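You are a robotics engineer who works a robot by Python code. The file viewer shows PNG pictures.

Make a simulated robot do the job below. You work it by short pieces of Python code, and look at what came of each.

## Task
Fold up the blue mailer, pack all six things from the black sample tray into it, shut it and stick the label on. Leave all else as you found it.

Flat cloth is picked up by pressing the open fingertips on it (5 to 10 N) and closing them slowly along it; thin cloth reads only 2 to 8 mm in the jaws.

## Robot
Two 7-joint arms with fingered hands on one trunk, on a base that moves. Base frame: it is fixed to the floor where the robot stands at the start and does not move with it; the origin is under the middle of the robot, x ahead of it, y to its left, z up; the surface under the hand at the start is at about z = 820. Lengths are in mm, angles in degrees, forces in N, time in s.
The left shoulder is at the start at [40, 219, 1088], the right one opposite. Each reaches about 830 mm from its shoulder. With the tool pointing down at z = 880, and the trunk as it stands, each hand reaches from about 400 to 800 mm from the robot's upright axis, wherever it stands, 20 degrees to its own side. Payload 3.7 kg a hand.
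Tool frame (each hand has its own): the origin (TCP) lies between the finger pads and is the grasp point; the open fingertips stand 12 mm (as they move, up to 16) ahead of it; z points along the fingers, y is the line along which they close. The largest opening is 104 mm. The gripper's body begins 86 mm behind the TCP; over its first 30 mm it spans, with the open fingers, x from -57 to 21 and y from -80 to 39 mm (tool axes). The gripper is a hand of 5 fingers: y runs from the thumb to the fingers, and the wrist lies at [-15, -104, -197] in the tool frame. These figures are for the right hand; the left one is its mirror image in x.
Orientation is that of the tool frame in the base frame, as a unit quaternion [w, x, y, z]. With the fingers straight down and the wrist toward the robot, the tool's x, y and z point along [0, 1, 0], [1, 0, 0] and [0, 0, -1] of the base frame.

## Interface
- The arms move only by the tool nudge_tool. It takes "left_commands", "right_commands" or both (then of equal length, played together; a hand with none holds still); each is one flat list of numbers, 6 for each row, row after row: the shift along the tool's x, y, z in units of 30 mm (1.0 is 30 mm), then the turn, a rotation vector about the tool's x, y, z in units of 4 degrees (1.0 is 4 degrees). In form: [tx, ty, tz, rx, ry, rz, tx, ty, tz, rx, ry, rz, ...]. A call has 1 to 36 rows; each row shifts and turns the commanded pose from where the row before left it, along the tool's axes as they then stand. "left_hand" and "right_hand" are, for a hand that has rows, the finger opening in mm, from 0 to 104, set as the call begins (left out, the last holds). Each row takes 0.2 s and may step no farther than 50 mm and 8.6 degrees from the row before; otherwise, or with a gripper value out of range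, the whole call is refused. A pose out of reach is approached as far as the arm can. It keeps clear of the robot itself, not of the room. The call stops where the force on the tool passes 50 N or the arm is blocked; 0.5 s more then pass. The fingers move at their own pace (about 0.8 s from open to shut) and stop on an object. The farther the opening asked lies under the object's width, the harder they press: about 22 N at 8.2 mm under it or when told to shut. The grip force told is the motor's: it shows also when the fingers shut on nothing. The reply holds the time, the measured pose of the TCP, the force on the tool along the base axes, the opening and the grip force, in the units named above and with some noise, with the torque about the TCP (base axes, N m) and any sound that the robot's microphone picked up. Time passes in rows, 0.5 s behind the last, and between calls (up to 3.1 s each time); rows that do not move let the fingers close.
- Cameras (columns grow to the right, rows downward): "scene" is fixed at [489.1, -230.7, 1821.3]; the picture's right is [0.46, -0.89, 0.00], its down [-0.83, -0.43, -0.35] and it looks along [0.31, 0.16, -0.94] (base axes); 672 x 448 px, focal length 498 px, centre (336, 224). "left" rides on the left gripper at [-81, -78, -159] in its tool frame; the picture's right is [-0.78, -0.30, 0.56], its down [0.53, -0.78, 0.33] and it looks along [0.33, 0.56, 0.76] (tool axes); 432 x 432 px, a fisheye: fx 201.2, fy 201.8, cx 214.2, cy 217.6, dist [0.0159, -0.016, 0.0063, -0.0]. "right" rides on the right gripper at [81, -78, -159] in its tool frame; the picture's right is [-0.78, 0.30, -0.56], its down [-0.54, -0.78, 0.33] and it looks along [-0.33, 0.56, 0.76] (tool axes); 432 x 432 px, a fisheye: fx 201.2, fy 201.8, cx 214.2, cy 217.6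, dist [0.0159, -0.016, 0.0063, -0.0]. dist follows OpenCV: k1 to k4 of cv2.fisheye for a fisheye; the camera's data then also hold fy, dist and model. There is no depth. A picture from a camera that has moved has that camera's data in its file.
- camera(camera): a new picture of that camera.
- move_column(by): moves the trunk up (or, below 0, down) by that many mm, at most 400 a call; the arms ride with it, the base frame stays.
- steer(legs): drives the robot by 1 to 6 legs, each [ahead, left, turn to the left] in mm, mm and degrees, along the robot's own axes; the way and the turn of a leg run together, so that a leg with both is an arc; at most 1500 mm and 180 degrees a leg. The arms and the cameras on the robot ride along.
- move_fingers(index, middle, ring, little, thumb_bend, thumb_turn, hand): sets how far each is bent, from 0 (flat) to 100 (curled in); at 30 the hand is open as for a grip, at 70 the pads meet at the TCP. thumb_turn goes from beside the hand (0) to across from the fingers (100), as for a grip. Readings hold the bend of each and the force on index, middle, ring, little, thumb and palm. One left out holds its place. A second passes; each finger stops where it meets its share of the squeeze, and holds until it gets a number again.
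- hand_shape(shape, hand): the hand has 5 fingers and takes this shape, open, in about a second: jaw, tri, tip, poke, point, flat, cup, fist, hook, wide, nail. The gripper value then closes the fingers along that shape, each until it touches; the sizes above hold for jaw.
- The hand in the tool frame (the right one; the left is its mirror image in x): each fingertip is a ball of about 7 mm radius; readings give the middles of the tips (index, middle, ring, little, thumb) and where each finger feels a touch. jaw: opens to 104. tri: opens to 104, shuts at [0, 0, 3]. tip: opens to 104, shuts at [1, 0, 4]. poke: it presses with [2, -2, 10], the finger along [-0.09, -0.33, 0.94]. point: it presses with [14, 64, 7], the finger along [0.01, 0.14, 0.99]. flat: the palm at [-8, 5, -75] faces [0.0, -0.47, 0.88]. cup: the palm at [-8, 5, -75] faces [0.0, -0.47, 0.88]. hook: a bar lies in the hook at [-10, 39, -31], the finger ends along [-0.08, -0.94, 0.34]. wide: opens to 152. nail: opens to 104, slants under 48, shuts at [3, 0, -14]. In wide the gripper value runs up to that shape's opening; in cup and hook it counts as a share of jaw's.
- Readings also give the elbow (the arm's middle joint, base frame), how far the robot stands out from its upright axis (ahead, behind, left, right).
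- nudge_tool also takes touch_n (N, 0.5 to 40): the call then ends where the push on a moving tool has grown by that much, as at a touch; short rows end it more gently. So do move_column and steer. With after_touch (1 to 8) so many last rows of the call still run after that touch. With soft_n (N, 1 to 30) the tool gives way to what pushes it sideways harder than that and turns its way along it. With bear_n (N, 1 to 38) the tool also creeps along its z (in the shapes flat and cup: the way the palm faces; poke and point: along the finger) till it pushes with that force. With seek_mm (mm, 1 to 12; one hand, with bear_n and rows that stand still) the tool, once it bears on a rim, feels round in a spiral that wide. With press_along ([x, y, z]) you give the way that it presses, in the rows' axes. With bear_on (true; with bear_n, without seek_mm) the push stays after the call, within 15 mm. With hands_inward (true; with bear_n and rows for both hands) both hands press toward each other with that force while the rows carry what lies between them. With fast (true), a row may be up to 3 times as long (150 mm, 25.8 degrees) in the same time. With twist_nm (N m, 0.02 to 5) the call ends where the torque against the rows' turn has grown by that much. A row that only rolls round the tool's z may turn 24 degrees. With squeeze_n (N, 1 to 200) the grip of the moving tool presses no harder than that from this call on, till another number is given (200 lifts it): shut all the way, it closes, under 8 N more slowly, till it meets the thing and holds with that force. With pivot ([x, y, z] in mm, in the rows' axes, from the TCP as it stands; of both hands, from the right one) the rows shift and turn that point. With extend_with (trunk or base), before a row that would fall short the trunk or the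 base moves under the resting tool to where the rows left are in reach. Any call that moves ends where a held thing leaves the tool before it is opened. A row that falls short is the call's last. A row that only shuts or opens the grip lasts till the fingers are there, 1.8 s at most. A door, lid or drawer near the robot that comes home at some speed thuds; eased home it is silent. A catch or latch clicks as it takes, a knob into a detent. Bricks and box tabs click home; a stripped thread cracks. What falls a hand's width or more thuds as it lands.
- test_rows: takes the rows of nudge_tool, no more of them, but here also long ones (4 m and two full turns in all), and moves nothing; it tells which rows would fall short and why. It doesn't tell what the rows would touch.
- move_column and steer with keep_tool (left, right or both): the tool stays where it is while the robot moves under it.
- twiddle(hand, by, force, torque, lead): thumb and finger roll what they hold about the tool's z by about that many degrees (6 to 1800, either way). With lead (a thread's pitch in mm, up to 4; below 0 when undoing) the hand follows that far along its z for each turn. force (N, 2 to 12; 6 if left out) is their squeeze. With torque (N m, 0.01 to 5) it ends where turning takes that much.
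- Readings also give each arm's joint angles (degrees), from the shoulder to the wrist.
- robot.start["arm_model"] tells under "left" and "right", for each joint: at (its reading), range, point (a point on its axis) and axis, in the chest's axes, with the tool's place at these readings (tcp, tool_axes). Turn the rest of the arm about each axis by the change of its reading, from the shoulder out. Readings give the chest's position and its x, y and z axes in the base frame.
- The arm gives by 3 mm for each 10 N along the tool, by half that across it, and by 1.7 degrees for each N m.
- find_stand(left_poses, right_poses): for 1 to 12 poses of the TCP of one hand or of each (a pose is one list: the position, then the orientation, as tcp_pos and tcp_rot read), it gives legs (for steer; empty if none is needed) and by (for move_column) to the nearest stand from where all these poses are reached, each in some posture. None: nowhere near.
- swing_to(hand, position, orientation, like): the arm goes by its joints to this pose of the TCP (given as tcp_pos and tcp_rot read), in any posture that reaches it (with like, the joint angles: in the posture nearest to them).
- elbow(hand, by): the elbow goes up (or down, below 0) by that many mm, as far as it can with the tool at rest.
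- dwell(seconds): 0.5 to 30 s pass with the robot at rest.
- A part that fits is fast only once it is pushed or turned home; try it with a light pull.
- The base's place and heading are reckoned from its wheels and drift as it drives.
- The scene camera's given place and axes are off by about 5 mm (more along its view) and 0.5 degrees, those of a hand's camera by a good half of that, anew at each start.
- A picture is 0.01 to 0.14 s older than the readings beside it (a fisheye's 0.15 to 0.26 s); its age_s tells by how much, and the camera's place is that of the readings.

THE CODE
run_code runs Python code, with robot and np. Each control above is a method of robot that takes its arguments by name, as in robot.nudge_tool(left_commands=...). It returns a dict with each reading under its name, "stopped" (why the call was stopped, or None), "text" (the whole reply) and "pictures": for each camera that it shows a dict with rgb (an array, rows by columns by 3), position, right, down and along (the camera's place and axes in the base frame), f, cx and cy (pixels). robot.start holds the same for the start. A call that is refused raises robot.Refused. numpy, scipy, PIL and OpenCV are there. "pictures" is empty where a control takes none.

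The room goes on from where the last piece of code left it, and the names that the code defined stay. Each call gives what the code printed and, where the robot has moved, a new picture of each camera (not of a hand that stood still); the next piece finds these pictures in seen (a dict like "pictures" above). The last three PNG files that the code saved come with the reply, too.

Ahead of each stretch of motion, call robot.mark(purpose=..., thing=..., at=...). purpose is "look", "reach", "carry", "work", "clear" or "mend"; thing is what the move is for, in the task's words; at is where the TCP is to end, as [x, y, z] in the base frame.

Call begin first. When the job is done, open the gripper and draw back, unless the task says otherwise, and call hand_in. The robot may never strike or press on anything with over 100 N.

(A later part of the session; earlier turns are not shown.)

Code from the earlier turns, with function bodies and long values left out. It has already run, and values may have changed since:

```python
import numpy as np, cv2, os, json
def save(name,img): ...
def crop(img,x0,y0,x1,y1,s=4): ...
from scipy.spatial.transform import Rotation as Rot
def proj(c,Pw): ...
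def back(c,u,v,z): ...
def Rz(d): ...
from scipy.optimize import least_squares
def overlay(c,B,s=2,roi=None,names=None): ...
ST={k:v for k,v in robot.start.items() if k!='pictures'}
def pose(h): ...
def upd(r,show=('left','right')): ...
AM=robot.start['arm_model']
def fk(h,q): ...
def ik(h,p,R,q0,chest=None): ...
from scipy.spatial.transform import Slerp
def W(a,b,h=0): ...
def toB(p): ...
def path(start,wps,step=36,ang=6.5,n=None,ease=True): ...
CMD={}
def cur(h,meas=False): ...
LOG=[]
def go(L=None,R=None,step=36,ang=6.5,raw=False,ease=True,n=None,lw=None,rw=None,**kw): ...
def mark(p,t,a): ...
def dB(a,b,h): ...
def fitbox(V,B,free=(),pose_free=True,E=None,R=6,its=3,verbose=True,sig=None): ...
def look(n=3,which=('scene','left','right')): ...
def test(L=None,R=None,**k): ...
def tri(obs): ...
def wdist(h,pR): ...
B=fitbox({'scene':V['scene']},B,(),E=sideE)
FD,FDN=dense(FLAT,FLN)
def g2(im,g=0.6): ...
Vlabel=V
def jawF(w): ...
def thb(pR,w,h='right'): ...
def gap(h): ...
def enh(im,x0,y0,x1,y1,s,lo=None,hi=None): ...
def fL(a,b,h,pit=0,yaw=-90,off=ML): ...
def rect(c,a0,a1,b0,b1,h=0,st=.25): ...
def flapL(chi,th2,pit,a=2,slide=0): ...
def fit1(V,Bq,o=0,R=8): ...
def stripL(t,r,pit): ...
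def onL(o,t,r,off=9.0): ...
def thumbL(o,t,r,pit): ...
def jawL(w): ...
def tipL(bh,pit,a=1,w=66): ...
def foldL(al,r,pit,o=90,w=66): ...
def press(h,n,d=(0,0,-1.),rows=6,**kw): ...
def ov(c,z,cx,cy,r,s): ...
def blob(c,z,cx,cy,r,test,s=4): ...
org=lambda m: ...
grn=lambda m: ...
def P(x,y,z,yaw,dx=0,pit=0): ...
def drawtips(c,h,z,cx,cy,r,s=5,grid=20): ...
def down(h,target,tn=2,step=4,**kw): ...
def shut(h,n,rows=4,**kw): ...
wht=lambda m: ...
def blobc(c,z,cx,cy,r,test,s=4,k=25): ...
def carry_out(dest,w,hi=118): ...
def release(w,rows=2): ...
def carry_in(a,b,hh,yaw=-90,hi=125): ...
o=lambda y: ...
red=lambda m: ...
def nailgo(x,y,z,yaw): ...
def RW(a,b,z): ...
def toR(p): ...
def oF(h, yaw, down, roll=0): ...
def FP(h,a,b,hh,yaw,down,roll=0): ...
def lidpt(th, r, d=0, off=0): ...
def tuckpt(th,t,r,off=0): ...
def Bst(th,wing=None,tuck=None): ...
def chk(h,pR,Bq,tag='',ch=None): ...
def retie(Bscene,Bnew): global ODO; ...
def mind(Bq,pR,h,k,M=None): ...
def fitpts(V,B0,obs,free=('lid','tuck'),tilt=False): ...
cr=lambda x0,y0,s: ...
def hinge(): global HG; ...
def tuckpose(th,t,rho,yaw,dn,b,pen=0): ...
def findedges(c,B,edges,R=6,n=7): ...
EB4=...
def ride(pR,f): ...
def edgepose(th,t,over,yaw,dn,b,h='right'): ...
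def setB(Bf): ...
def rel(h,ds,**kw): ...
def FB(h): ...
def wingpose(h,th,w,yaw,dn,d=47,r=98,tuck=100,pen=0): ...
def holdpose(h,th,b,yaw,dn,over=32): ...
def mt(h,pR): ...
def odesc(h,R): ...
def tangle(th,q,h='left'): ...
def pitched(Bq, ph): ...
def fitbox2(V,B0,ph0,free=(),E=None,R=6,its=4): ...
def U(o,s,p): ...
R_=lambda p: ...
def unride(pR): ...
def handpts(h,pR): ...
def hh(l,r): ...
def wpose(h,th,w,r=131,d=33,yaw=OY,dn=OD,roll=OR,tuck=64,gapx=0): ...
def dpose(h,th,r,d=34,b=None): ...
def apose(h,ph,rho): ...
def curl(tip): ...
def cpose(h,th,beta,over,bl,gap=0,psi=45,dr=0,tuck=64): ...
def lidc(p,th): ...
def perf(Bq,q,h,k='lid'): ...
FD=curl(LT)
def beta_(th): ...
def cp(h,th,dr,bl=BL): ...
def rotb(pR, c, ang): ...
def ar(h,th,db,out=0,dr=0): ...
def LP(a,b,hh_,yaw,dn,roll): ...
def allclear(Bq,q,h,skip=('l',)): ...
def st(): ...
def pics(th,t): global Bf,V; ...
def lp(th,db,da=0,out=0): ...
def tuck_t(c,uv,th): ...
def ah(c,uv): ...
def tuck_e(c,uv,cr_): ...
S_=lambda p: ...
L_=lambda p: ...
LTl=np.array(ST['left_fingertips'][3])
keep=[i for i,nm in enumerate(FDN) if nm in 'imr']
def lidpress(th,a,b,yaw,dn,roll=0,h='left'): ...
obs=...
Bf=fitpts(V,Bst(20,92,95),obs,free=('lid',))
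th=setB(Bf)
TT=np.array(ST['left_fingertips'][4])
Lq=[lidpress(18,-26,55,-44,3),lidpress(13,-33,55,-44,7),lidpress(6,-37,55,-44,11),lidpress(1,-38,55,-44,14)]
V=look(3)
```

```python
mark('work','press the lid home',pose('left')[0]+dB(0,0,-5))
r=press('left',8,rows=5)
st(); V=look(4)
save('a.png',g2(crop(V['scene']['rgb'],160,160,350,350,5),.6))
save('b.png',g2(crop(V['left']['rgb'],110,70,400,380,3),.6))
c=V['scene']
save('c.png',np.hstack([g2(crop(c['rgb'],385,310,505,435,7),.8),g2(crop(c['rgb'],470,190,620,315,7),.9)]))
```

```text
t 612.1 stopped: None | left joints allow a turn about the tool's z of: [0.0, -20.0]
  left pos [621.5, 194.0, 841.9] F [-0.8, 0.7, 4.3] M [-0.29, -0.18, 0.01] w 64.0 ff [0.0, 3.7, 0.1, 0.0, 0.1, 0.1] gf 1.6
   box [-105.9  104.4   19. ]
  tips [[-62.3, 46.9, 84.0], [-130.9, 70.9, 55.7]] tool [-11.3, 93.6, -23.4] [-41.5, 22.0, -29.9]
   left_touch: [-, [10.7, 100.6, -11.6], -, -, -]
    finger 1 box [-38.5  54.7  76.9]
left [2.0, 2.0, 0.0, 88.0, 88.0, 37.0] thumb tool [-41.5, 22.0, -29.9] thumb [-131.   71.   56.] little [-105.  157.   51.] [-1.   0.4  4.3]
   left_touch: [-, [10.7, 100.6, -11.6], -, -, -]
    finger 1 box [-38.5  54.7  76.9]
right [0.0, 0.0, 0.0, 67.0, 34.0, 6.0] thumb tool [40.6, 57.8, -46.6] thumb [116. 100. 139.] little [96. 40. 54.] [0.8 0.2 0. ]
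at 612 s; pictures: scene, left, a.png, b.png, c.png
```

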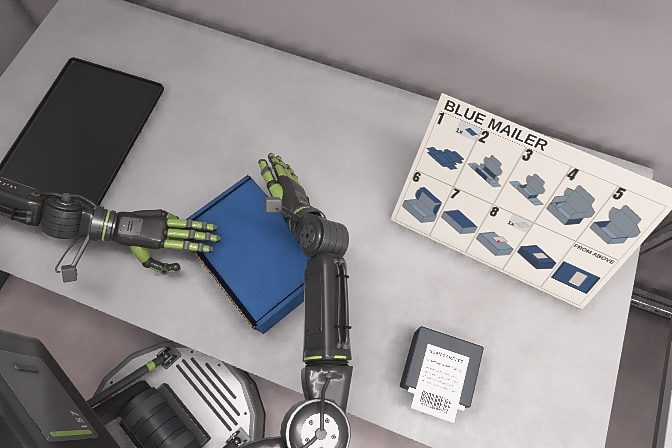

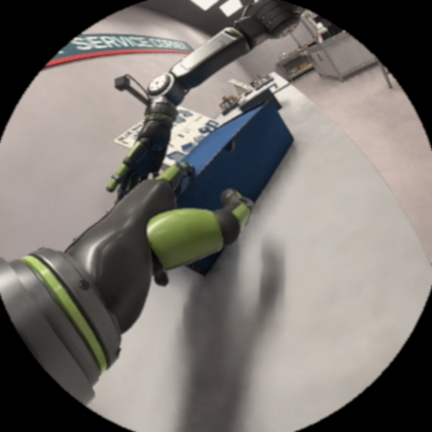

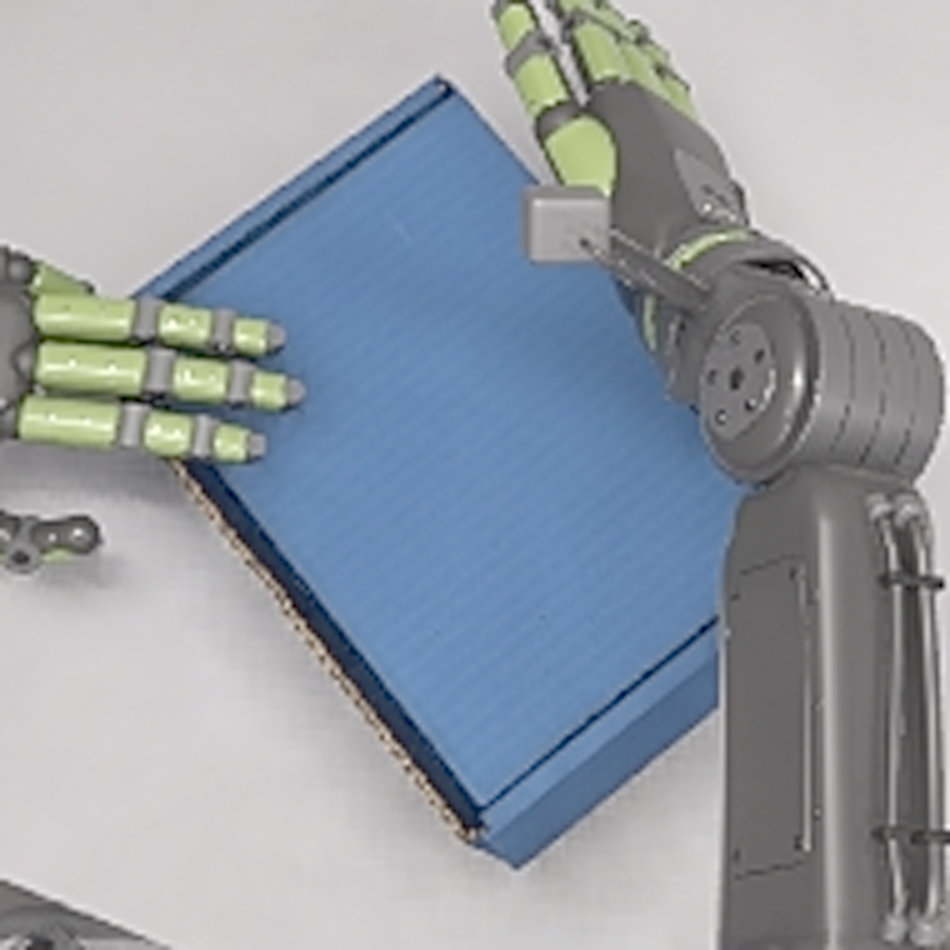

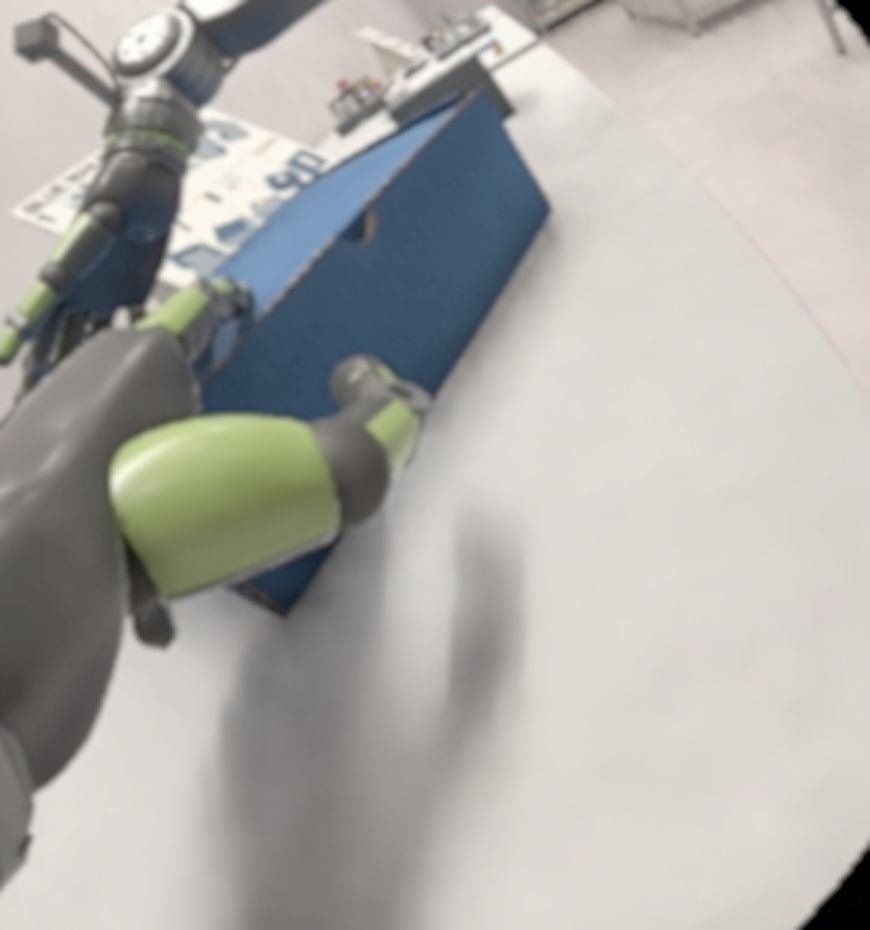

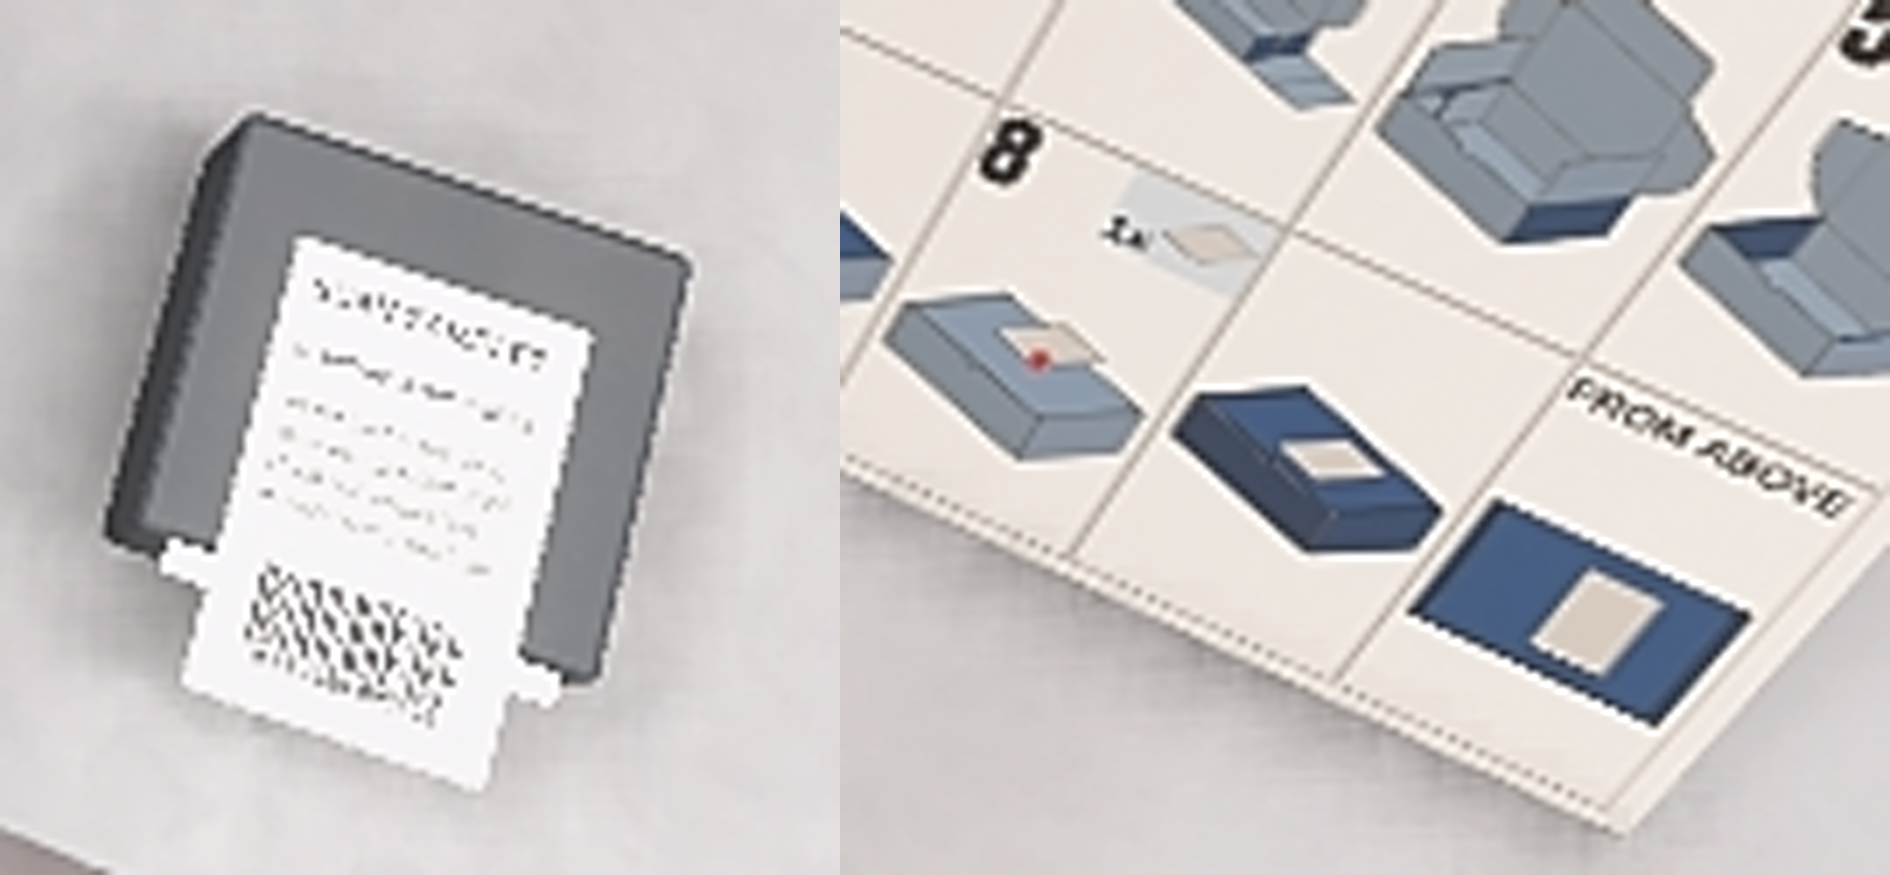

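```python
Vs=look(12,('scene',)); c=Vs['scene']
C_=lambda p:U((470,190),7,(p[0]-840,p[1]))
src=np.float32([C_(p) for p in [(1497,500),(1752,615),(1655,728),(1408,612)]])
dst=np.float32([[100,100],[100+258*3,100],[100+258*3,100+171*3],[100,100+171*3]])
Hm=cv2.getPerspectiveTransform(src,dst); im=cv2.warpPerspective(c['rgb'],Hm,(980,720),flags=cv2.INTER_CUBIC)
lab=cv2.perspectiveTransform(np.float32([[C_(p) for p in [(1592,567),(1664,601),(1602,680),(1531,646)]]]),Hm)[0]
print('label corners (a,b):',np.round(np.c_[85.5-(lab[:,1]-100)/3,129-(lab[:,0]-100)/3],1))
Hs=np.array([[.45,0,1000],[0,.45,330],[0,0,1]])@Hm
save('a.png',im); save('b.png',cv2.warpPerspective(c['rgb'],Hs,(1500,760),flags=cv2.INTER_CUBIC))
print(Vlabel.keys())
save('c.png',np.hstack([g2(Vlabel[k]['rgb'][:432],.7) for k in Vlabel]))
```

```text
label corners (a,b): [[ 59.2  16.3]
 [ 57.7 -57.4]
 [-59.9 -60.6]
 [-59.   13.3]]
dict_keys(['scene', 'left', 'right'])
at 612 s; pictures: a.png, b.png, c.png
```

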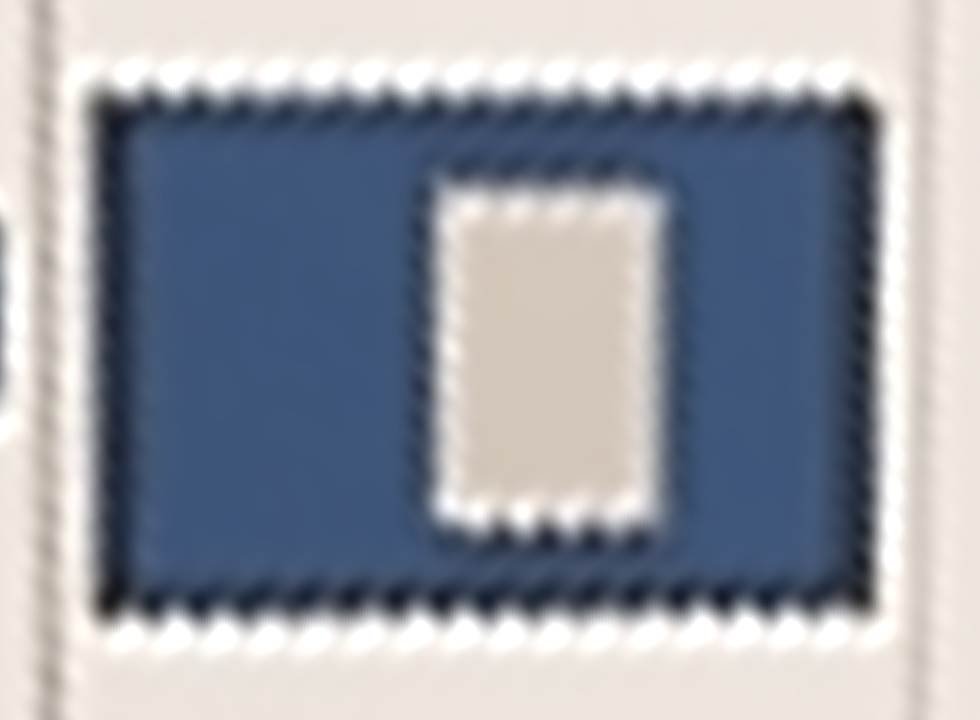

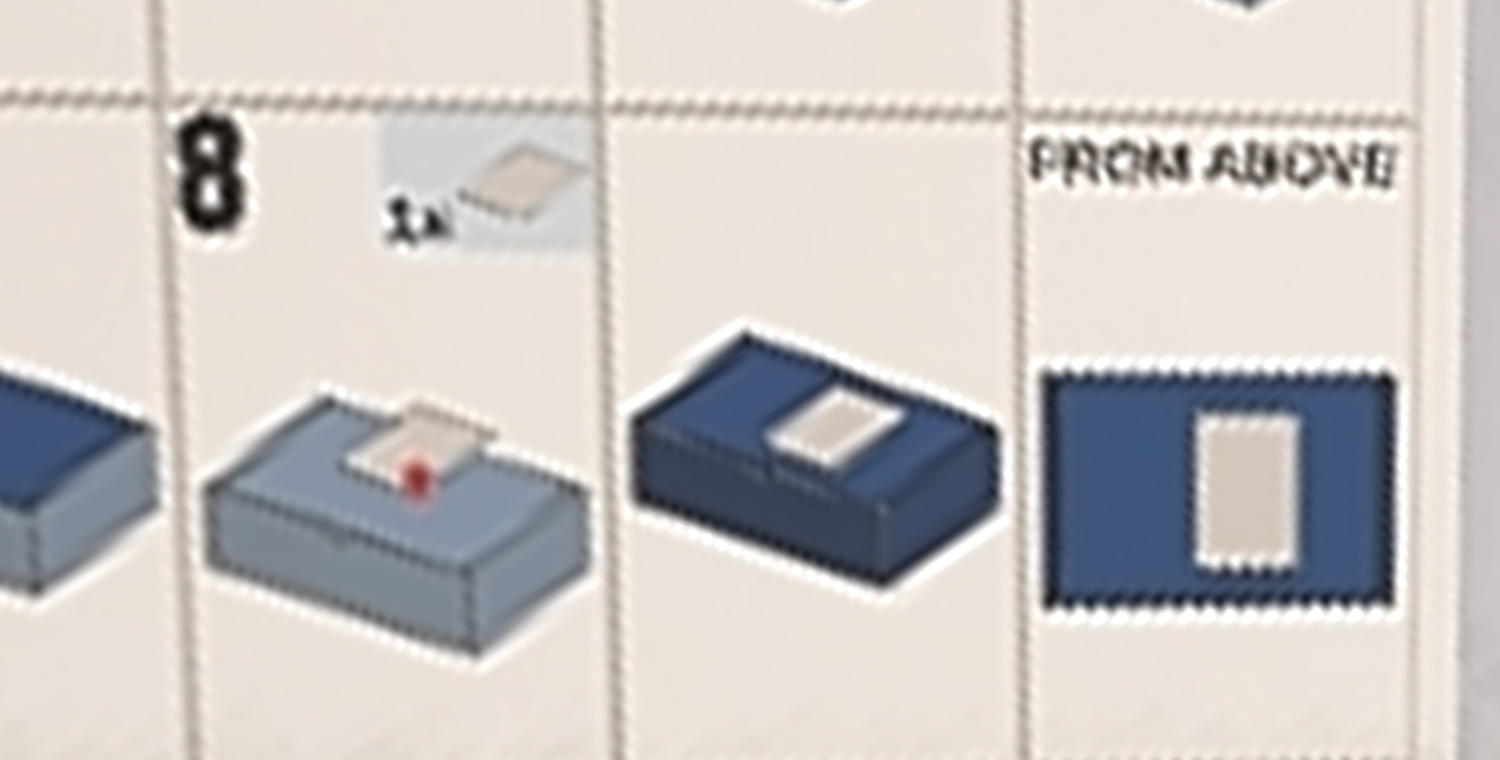

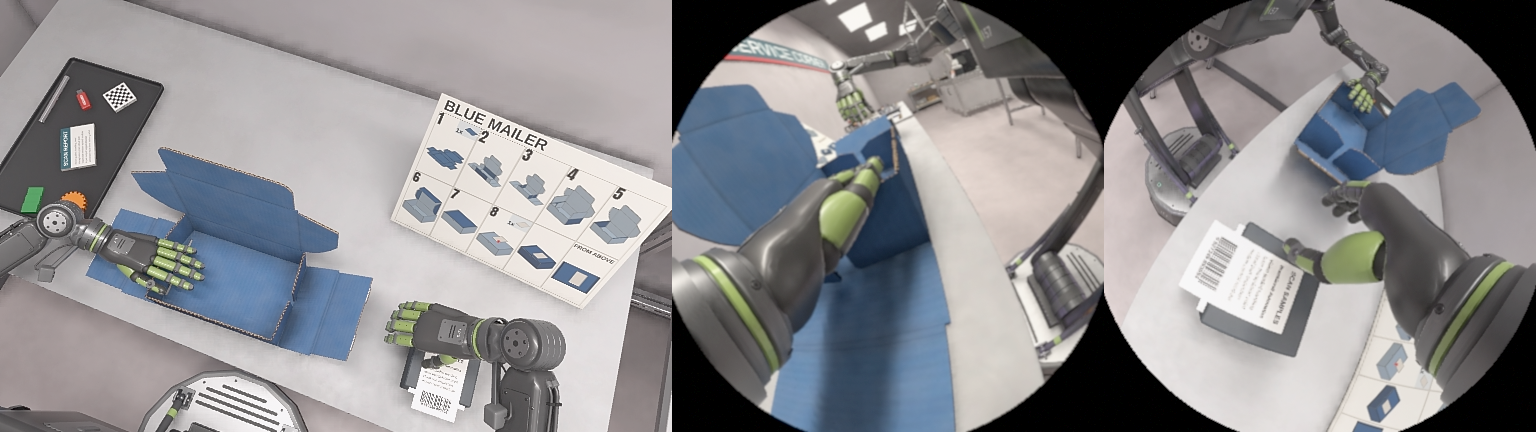

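```python
save('a.png',g2(crop(Vlabel['right']['rgb'],60,205,225,370,6),.9))
save('b.png',g2(crop(c['rgb'],390,315,495,430,8),.9))
V=look(4)
save('c.png',g2(crop(V['left']['rgb'],225,70,315,140,8),.7))
print(np.round(Vlabel['right']['position']),np.round(Vlabel['scene']['position']),np.round(c['position']))
```

```text
[ 596. -414. 1096.] [ 495. -237. 1806.] [ 496. -224. 1806.]
at 612 s; pictures: a.png, b.png, c.png
```

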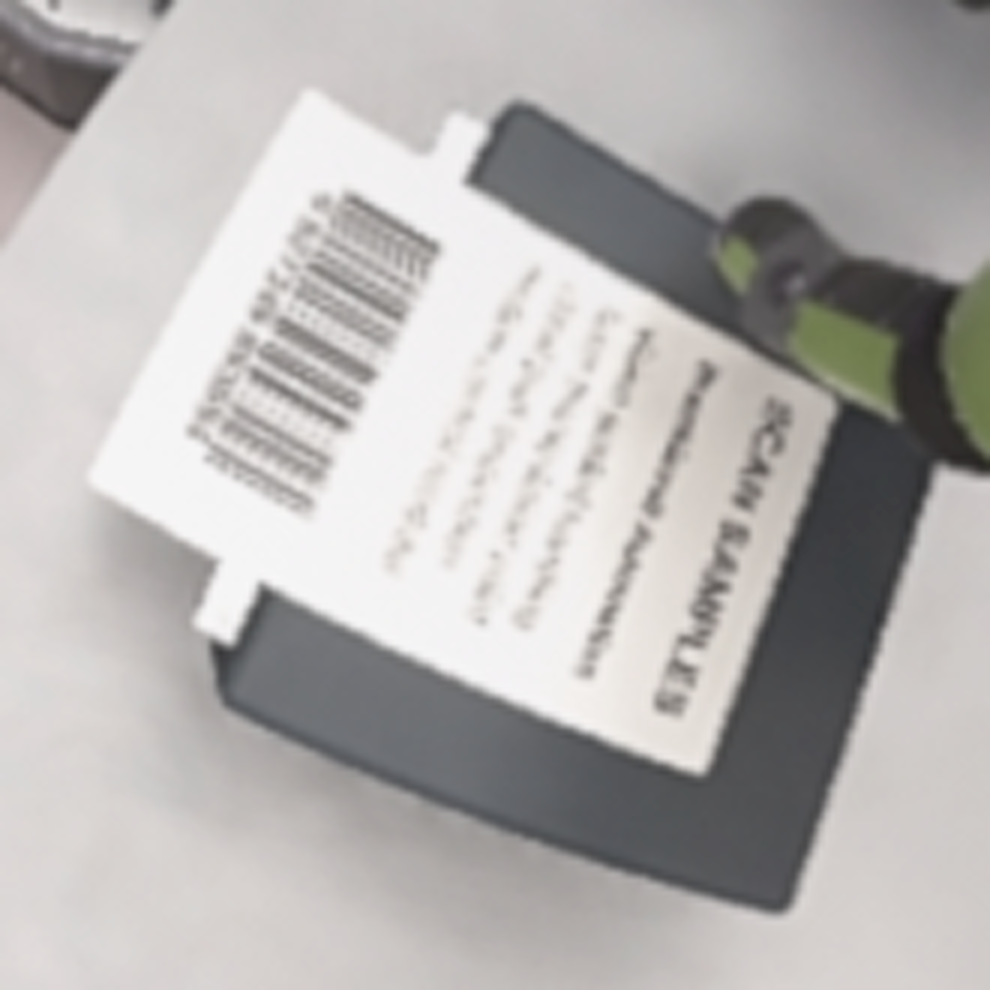

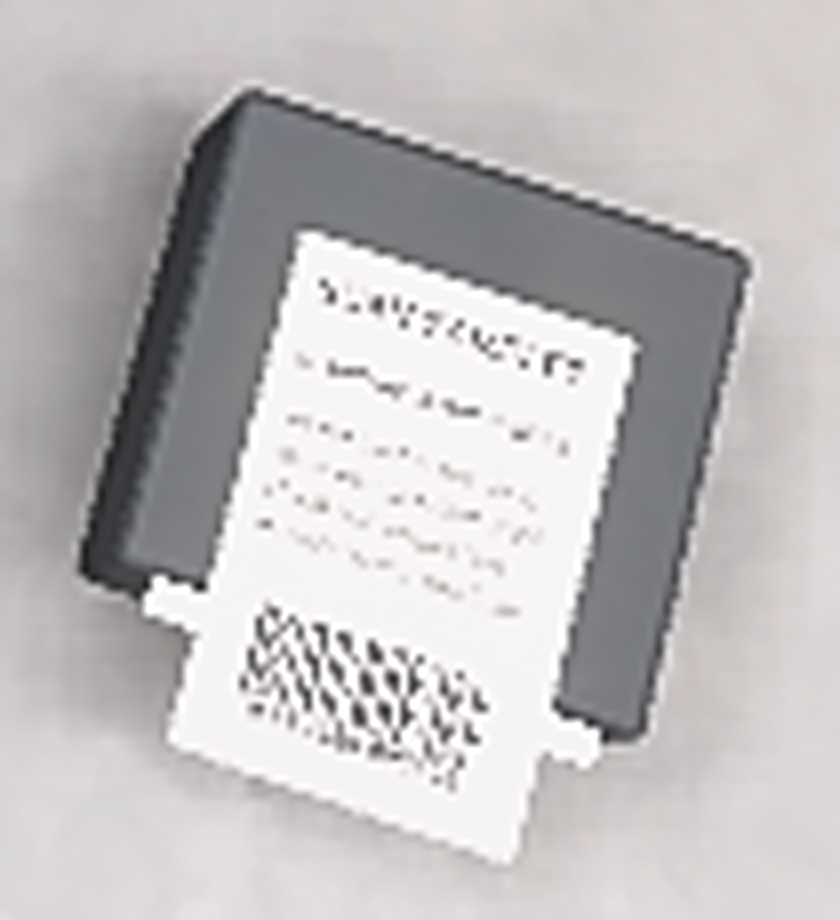

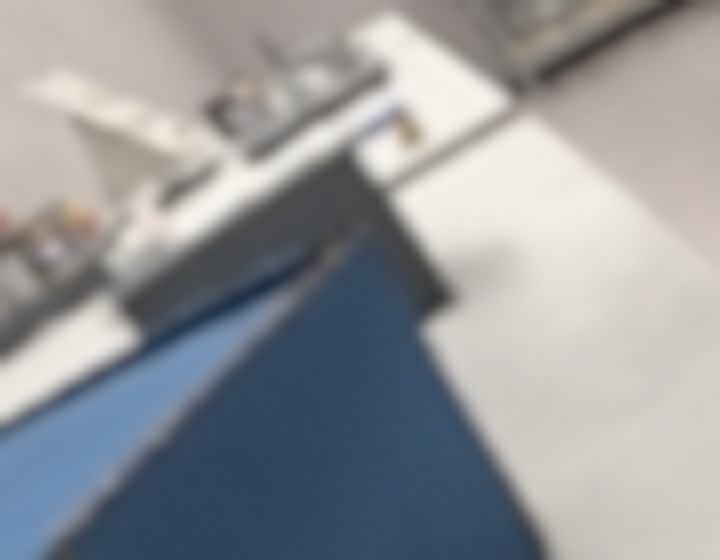

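```python
Ss=lambda p:U((390,315),8,p); Rr_=lambda p:U((60,205),6,p)
# near-left, near-right, far-right, far-left ; bar near-left, bar near-right
sc=[Ss(p) for p in [(168,738),(509,866),(639,342),(301,228),(141,611),(592,767)]]
rc=[Rr_(p) for p in [(308,86),(87,482),(709,778),(842,402),(450,110),(192,624)]]
X=[]
for a,b in zip(sc,rc):
    x,e=tri([(Vlabel['scene'],*a),(Vlabel['right'],*b)]); X.append(x); print(np.round(x,1),e)
def rectp(x): 
    return np.array([[0,x[4]/2,0],[0,-x[4]/2,0],[x[5],-x[4]/2,x[6]],[x[5],x[4]/2,x[6]]])@Rz(x[3]).T+x[:3]
def res(x):
    Pp=rectp(x); return np.r_[(proj(Vlabel['right'],Pp)-np.array(rc[:4])).ravel(),(proj(Vlabel['scene'],Pp+[x[7],x[8],0])-np.array(sc[:4])).ravel()]
so=least_squares(res,[540,-370,900,5,76,115,0,0,0]); print(np.round(so.x,1),np.round(so.fun,1))
for z in (895,905):
    Pn=np.array([back(c,*a,z) for a in sc]); print(z,np.round(Pn[:,:2],1).tolist(),np.round(np.linalg.norm(Pn[0]-Pn[1]),1),np.round(np.linalg.norm(Pn[1]-Pn[2]),1))
```

```text
[ 565.2 -344.6  889.9] [1.5, 2.3]
[ 576.6 -422.4  873. ] [1.6, 2.3]
[ 684.2 -401.9  910.1] [1.1, 1.8]
[ 676.7 -327.9  897. ] [1.8, 2.8]
[ 586.8 -329.2  887.9] [1.6, 2.5]
[ 603.7 -429.7  879.9] [1.8, 2.9]
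[ 574.2 -382.5  894.4    8.8   75.9  114.1    0.2   -6.5   -0. ] [ 0.3  0.1 -0.2  0.  -0.3  0.   0.2 -0.1 -0.2  0.4  0.2 -0.2 -0.4 -0.2  0.4  0. ]
895 [[564.4, -331.8], [575.5, -406.4], [688.5, -388.7], [675.7, -312.4], [585.1, -315.7], [602.0, -414.2]] 75.4 114.4
905 [[563.7, -330.6], [574.6, -404.4], [686.4, -386.9], [673.7, -311.4], [584.1, -314.6], [600.8, -412.1]] 74.6 113.1
at 612 s; pictures: none, as the robot has not moved
```

```python
LYAW=9.0; LE=np.array([573.,-369.,894.5])
def grip(yaw,pitch,up=True,rel=0):
    # label direction yaw (base), pitch down; up: palm up (thumb on top)
    y,p=np.radians([yaw,pitch]); z=np.array([np.cos(y)*np.cos(p),np.sin(y)*np.cos(p),-np.sin(p)]); n=np.array([np.cos(y)*np.sin(p),np.sin(y)*np.sin(p),np.cos(p)])
    z=Rot.from_rotvec(n*np.radians(rel)).apply(z); Y=-n if up else n; return np.c_[np.cross(Y,z),Y,z]
ld=Rz(LYAW)@[1,0,0]
CH=(np.array(ST['chest position']),np.array(ST['chest axes']).T); print(ST['right_joint angles'],AM['right']['range'])
def jchk(h,seq,step=30,ang=8,every=3):
    q=np.array(ST[h+'_joint angles'],float); pl=path(pose(h),seq,step,ang,ease=False)
    for i,(p,R) in enumerate(pl):
        q,e,ea=ik(h,p,R,q,CH)
        if i%every==0 or i==len(pl)-1 or e>3: print(' ',i,np.round(p).astype(int),np.round(q).astype(int).tolist(),f'e{e:.0f}/{ea:.0f}','elb',np.round(CH[0]+CH[1]@fk(h,q)[2][3]).astype(int))
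p0,R0=pose('right')
for up in (True,False):
    Rg=grip(LYAW,0,up,8); Rm=Slerp([0,1],Rot.from_matrix([R0,Rg]))([.35,.8]).as_matrix()
    seq=[(p0+dB(15,-20,90),R0),(np.array([660,-170,1040.]),Rm[0]),(np.array([540,-350,980.]),Rm[1]),(LE-50*ld,Rg),(LE+9*ld,Rg),(LE-40*ld+[0,0,70],Rg),(W(-47,-21,150),grip(B['yaw'],15,up,8)),(W(-47,-21,115),grip(B['yaw'],20,up,8))]
    print('palm up' if up else 'palm down',np.degrees(Rot.from_matrix(R0.T@Rg).magnitude())); jchk('right',seq,every=4); test(R=seq,step=48,ang=8.4,ease=False)
```

```text
[78.8, 19.2, -80.9, 67.4, 117.3, -49.0, 15.9] [[-66.0, 170.0], [-23.0, 147.0], [-147.0, 147.0], [2.0, 144.0], [-164.0, 164.0], [-115.0, 115.0], [-172.0, 172.0]]
palm up 145.32577775014374
  0 [766  89 939] [82, 19, -80, 66, 119, -52, 17] e0/0 elb [ 459 -211 1052]
  4 [ 762   40 1012] [87, 26, -77, 69, 123, -56, 27] e0/0 elb [ 437 -244 1081]
  8 [ 709  -77 1034] [84, 49, -75, 83, 130, -54, 41] e0/0 elb [ 340 -321 1075]
  12 [ 649 -190 1039] [81, 69, -75, 90, 139, -54, 52] e0/0 elb [ 232 -354 1076]
  16 [ 582 -290 1017] [76, 88, -78, 95, 147, -50, 67] e0/0 elb [ 129 -350 1088]
  20 [ 536 -356  970] [71, 98, -82, 99, 147, -43, 89] e0/0 elb [  75 -333 1103]
  24 [ 548 -373  894] [63, 95, -83, 101, 139, -31, 116] e0/0 elb [  90 -339 1099]
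  28 [ 533 -375  965] [68, 101, -76, 104, 132, -40, 127] e0/0 elb [  65 -328 1112]
  32 [ 551 -297  969] [20, 110, -34, 124, 108, -20, 170] e0/0 elb [  87 -321 1189]
  35 [ 578 -177  971] [-17, 145, -7, 141, 162, 18, 150] e4/2 elb [ 230 -243 1333]
  36 [ 588 -134  972] [-21, 145, -1, 142, 162, 21, 153] e13/8 elb [ 246 -246 1327]
  37 [597 -91 972] [-25, 145, 5, 142, 162, 22, 156] e22/14 elb [ 263 -250 1319]
  38 [606 -51 972] [-29, 145, 11, 142, 162, 24, 158] e32/20 elb [ 279 -253 1310]
  39 [614 -15 973] [-34, 145, 16, 142, 162, 25, 159] e42/25 elb [ 295 -257 1300]
  40 [621  15 973] [-37, 145, 20, 141, 162, 26, 161] e51/30 elb [ 307 -259 1291]
  41 [626  38 973] [-39, 145, 24, 140, 162, 24, 163] e58/34 elb [ 315 -261 1285]
  42 [629  52 973] [-40, 145, 26, 139, 162, 22, 165] e64/37 elb [ 318 -261 1283]
  43 [630  56 971] [-39, 145, 26, 138, 162, 17, 169] e66/38 elb [ 314 -260 1287]
  44 [630  56 938] [-46, 145, 27, 136, 162, 19, 168] e65/38 elb [ 335 -266 1263]
33 rows: right hand would fall short: row 28, 29, 30, 31, 32, 33 (row 28: joint 2, 5 at its end (1 is at the shoulder); short by 54.0 mm and 3.0 degrees; another posture of the arm reaches the last pose; with extend_with the robot looks for a place from which the rows are in reach)
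palm down 104.46973486156627
  0 [766  89 938] [82, 19, -80, 66, 119, -52, 17] e0/0 elb [ 459 -211 1052]
  4 [ 763   41 1011] [88, 27, -77, 73, 118, -53, 19] e0/0 elb [ 434 -248 1085]
  8 [ 711  -73 1034] [84, 51, -72, 92, 117, -45, 11] e0/0 elb [ 330 -326 1074]
  12 [ 649 -188 1039] [69, 72, -60, 100, 133, -36, -17] e0/0 elb [ 208 -355 1060]
  16 [ 578 -296 1014] [-9, 71, 14, 100, 160, -38, -65] e0/0 elb [ 108 -327  990]
  20 [ 532 -363  948] [-7, 44, 24, 84, 160, -59, -93] e0/0 elb [ 118 -252  869]
  24 [ 582 -368  895] [10, 32, 18, 63, 158, -72, -111] e0/0 elb [ 204 -224  833]
  28 [ 535 -368  966] [-3, 36, 27, 85, 160, -59, -102] e0/0 elb [ 141 -224  839]
  32 [ 560 -258  970] [-13, 25, 22, 114, 151, -32, -107] e0/0 elb [ 107 -157  810]
  36 [598 -89 972] [-16, 10, -6, 134, 133, -2, -121] e0/0 elb [117 -68 785]
  40 [626  38 973] [-23, -21, -27, 130, 122, -1, -151] e0/0 elb [139 107 815]
  43 [630  56 938] [-19, -14, -37, 125, 86, 19, -115] e0/0 elb [141  70 798]
29 rows: every row is in reach
at 612 s; pictures: scene
```

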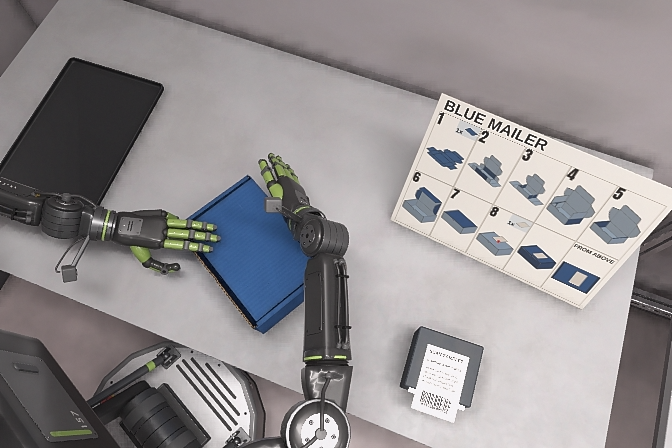

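```python
JM=np.array([[0,-22,2,8],[5,-30,-22,10],[12,-45,-45,12],[15,-52,-65,15],[12,-40,-90,18],[6,22,4,8],[-11,22,4,8],[-28,22,0,8],[-42,22,-14,8],[8,38,-35,10],[-10,38,-35,10],[-28,38,-37,10],[-45,35,-45,10],[-15,0,-95,32],[-15,-52,-135,38],[-15,-104,-197,50],[81,-78,-159,28]],float)
JN=['tt','tip','tpp','tmcp','tb','i','m','r','l','pi','pm','pr','pl','palm','fl','wr','cam']
def room(q,M,N,extra=True):
    Pw=M[:,:3]@q[1].T+q[0]; out=[]
    def boxd(Pl,lo,hi): return np.linalg.norm(np.maximum(np.maximum(lo-Pl,Pl-hi),0),axis=1)
    Pt=(Pw-[476,6,0])@Rz(6.3); d=boxd(Pt,np.array([0,-900,770]),np.array([700,900,821]))-M[:,3]; out.append(('table',d))
    Pd=(Pw-LE*[1,1,0])@Rz(LYAW); d=boxd(Pd,np.array([31,-62,820]),np.array([140,62,894]))-M[:,3]; out.append(('disp',d))
    d=boxd(Pd,np.array([22,-50,888]),np.array([32,50,894]))-M[:,3]; out.append(('bar',d))
    Pb=np.array([toB(p) for p in Pw]); d=boxd(Pb,np.array([-90,-129,0]),np.array([90,129,82]))-M[:,3]; out.append(('box',d))
    return ' '.join(f'{k}:{N[d.argmin()]}{d.min():.0f}' for k,d in out if d.min()<45)
Rg=grip(LYAW,3,False,5); Rm=Slerp([0,1],Rot.from_matrix([R0,Rg]))([.12,.4,.8]).as_matrix()
RA=[(p0+dB(14,-12,45),R0),(p0+dB(5,-70,115),Rm[0]),(np.array([655,-165,1030.]),Rm[1])]
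RB=[(np.array([545,-335,975.]),Rm[2]),(LE-55*ld+[0,0,15],Rg),(LE-32*ld,Rg)]
FDr=FD*[-1,1,1,1]
for q in path((p0,R0),RA,30,6): print(np.round(q[0]),room(q,FDr,FDN))
for q in path(RA[-1],RB+[(LE+9*ld,Rg)],30,6): print(np.round(q[0]),room(q,JM,JN))
LA=[(pose('left')[0]+dB(0,2,22),pose('left')[1]),FP('left',-5,75,150,-62,20,3)]
test(R=RA+RB+[(LE+9*ld,Rg)],step=45,ang=8); test(L=LA)
```

```text
[768.  90. 922.] box:l6
[772.  80. 949.] box:l18
[768.  67. 977.] box:l42
[ 757.   51. 1004.] 
[ 745.   32. 1020.] 
[ 734.   12. 1023.] 
[ 722.  -12. 1025.] 
[ 710.  -39. 1026.] 
[ 698.  -67. 1027.] 
[ 685.  -96. 1028.] 
[ 673. -125. 1029.] 
[ 660. -153. 1029.] 
[ 655. -165. 1030.] 
[ 646. -180. 1026.] 
[ 629. -205. 1019.] 
[ 612. -231. 1012.] 
[ 595. -258. 1006.] 
[ 579. -283.  999.] 
[ 564. -305.  991.] 
[ 551. -325.  981.] 
[ 541. -342.  970.] 
[ 531. -358.  952.] 
[ 523. -371.  931.] 
[ 519. -378.  911.] 
[ 540. -374.  895.] table:tpp29
[ 569. -370.  894.] table:tmcp16 disp:tt27 bar:tt22
[ 582. -368.  894.] table:tmcp10 disp:tt13 bar:tt12
19 rows: every row is in reach
5 rows: every row is in reach
at 612 s; pictures: scene
```

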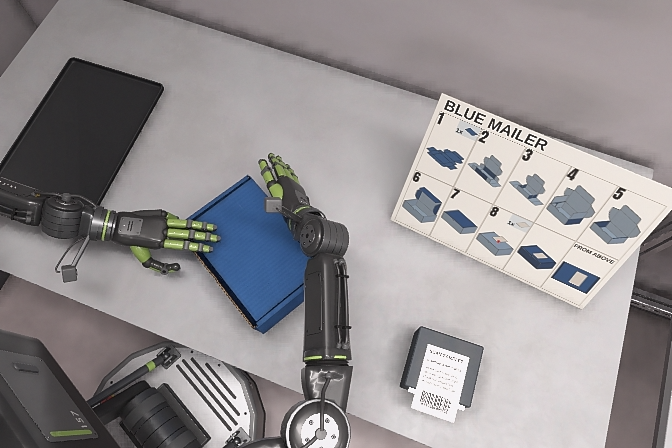

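```python
CMD.clear()
mark('reach','label on its dispenser',RA[-1][0])
r=go(L=LA,R=RA,step=36)
r=robot.hand_shape(shape='jaw',hand='right'); upd(r,('right',)); LOG.append(r)
V=look(4)
Bq=Bst(0,92,86)
Bf=fitbox(V,Bq,free=('lid',),E=EB4,R=4)
save('a.png',np.hstack([g2(crop(V['scene']['rgb'],170,160,350,345,5),.6),g2(overlay(V['scene'],Bf,5,(170,160,350,345),names=('front','lid','outR','outL')),.6)]))
save('b.png',np.hstack([g2(crop(V['left']['rgb'],110,70,400,380,3),.6),g2(crop(V['right']['rgb'],0,70,290,380,3),.6)]))
```

```text
t 615.3 stopped: None | left joints allow a turn about the tool's z of: [170.0, -160.0] / right joints allow a turn about the tool's z of: [10.0, -160.0]
  left pos [678.0, 217.1, 912.8] F [-0.3, -0.2, -0.3] M [0.01, 0.0, -0.03] w 64.0 ff [0.0, 0.0, 0.1, 0.0, 0.1, 0.0] gf 0.1
  right pos [654.0, -166.2, 1028.1] F [0.4, -0.4, -0.5] M [0.0, 0.0, 0.01] w 39.3 ff [0.0, 0.1, 0.0, 0.0, 0.0, 0.1] gf 0.1
   left rows 11 box [-61.9 146.7  89.9] err [-1.5 -0.6 -2.7] 0.6
   right rows 11 box [  57.2 -218.4  205.2] err [-1.  -1.2 -1.9] 0.1
t 616.2 stopped: None | 
  right pos [654.0, -165.9, 1028.2] F [-0.4, 0.2, -0.7] M [0.0, 0.0, -0.02] w 97.2 ff [0.0, 0.0, 0.1, 0.0, 0.0, 0.1] gf 0.0
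{'scene': 37, 'left': 7, 'right': 27} cost 45.0 [681.51  55.15 -22.    93.  ]
at 616 s; pictures: scene, right, left, a.png, b.png
```

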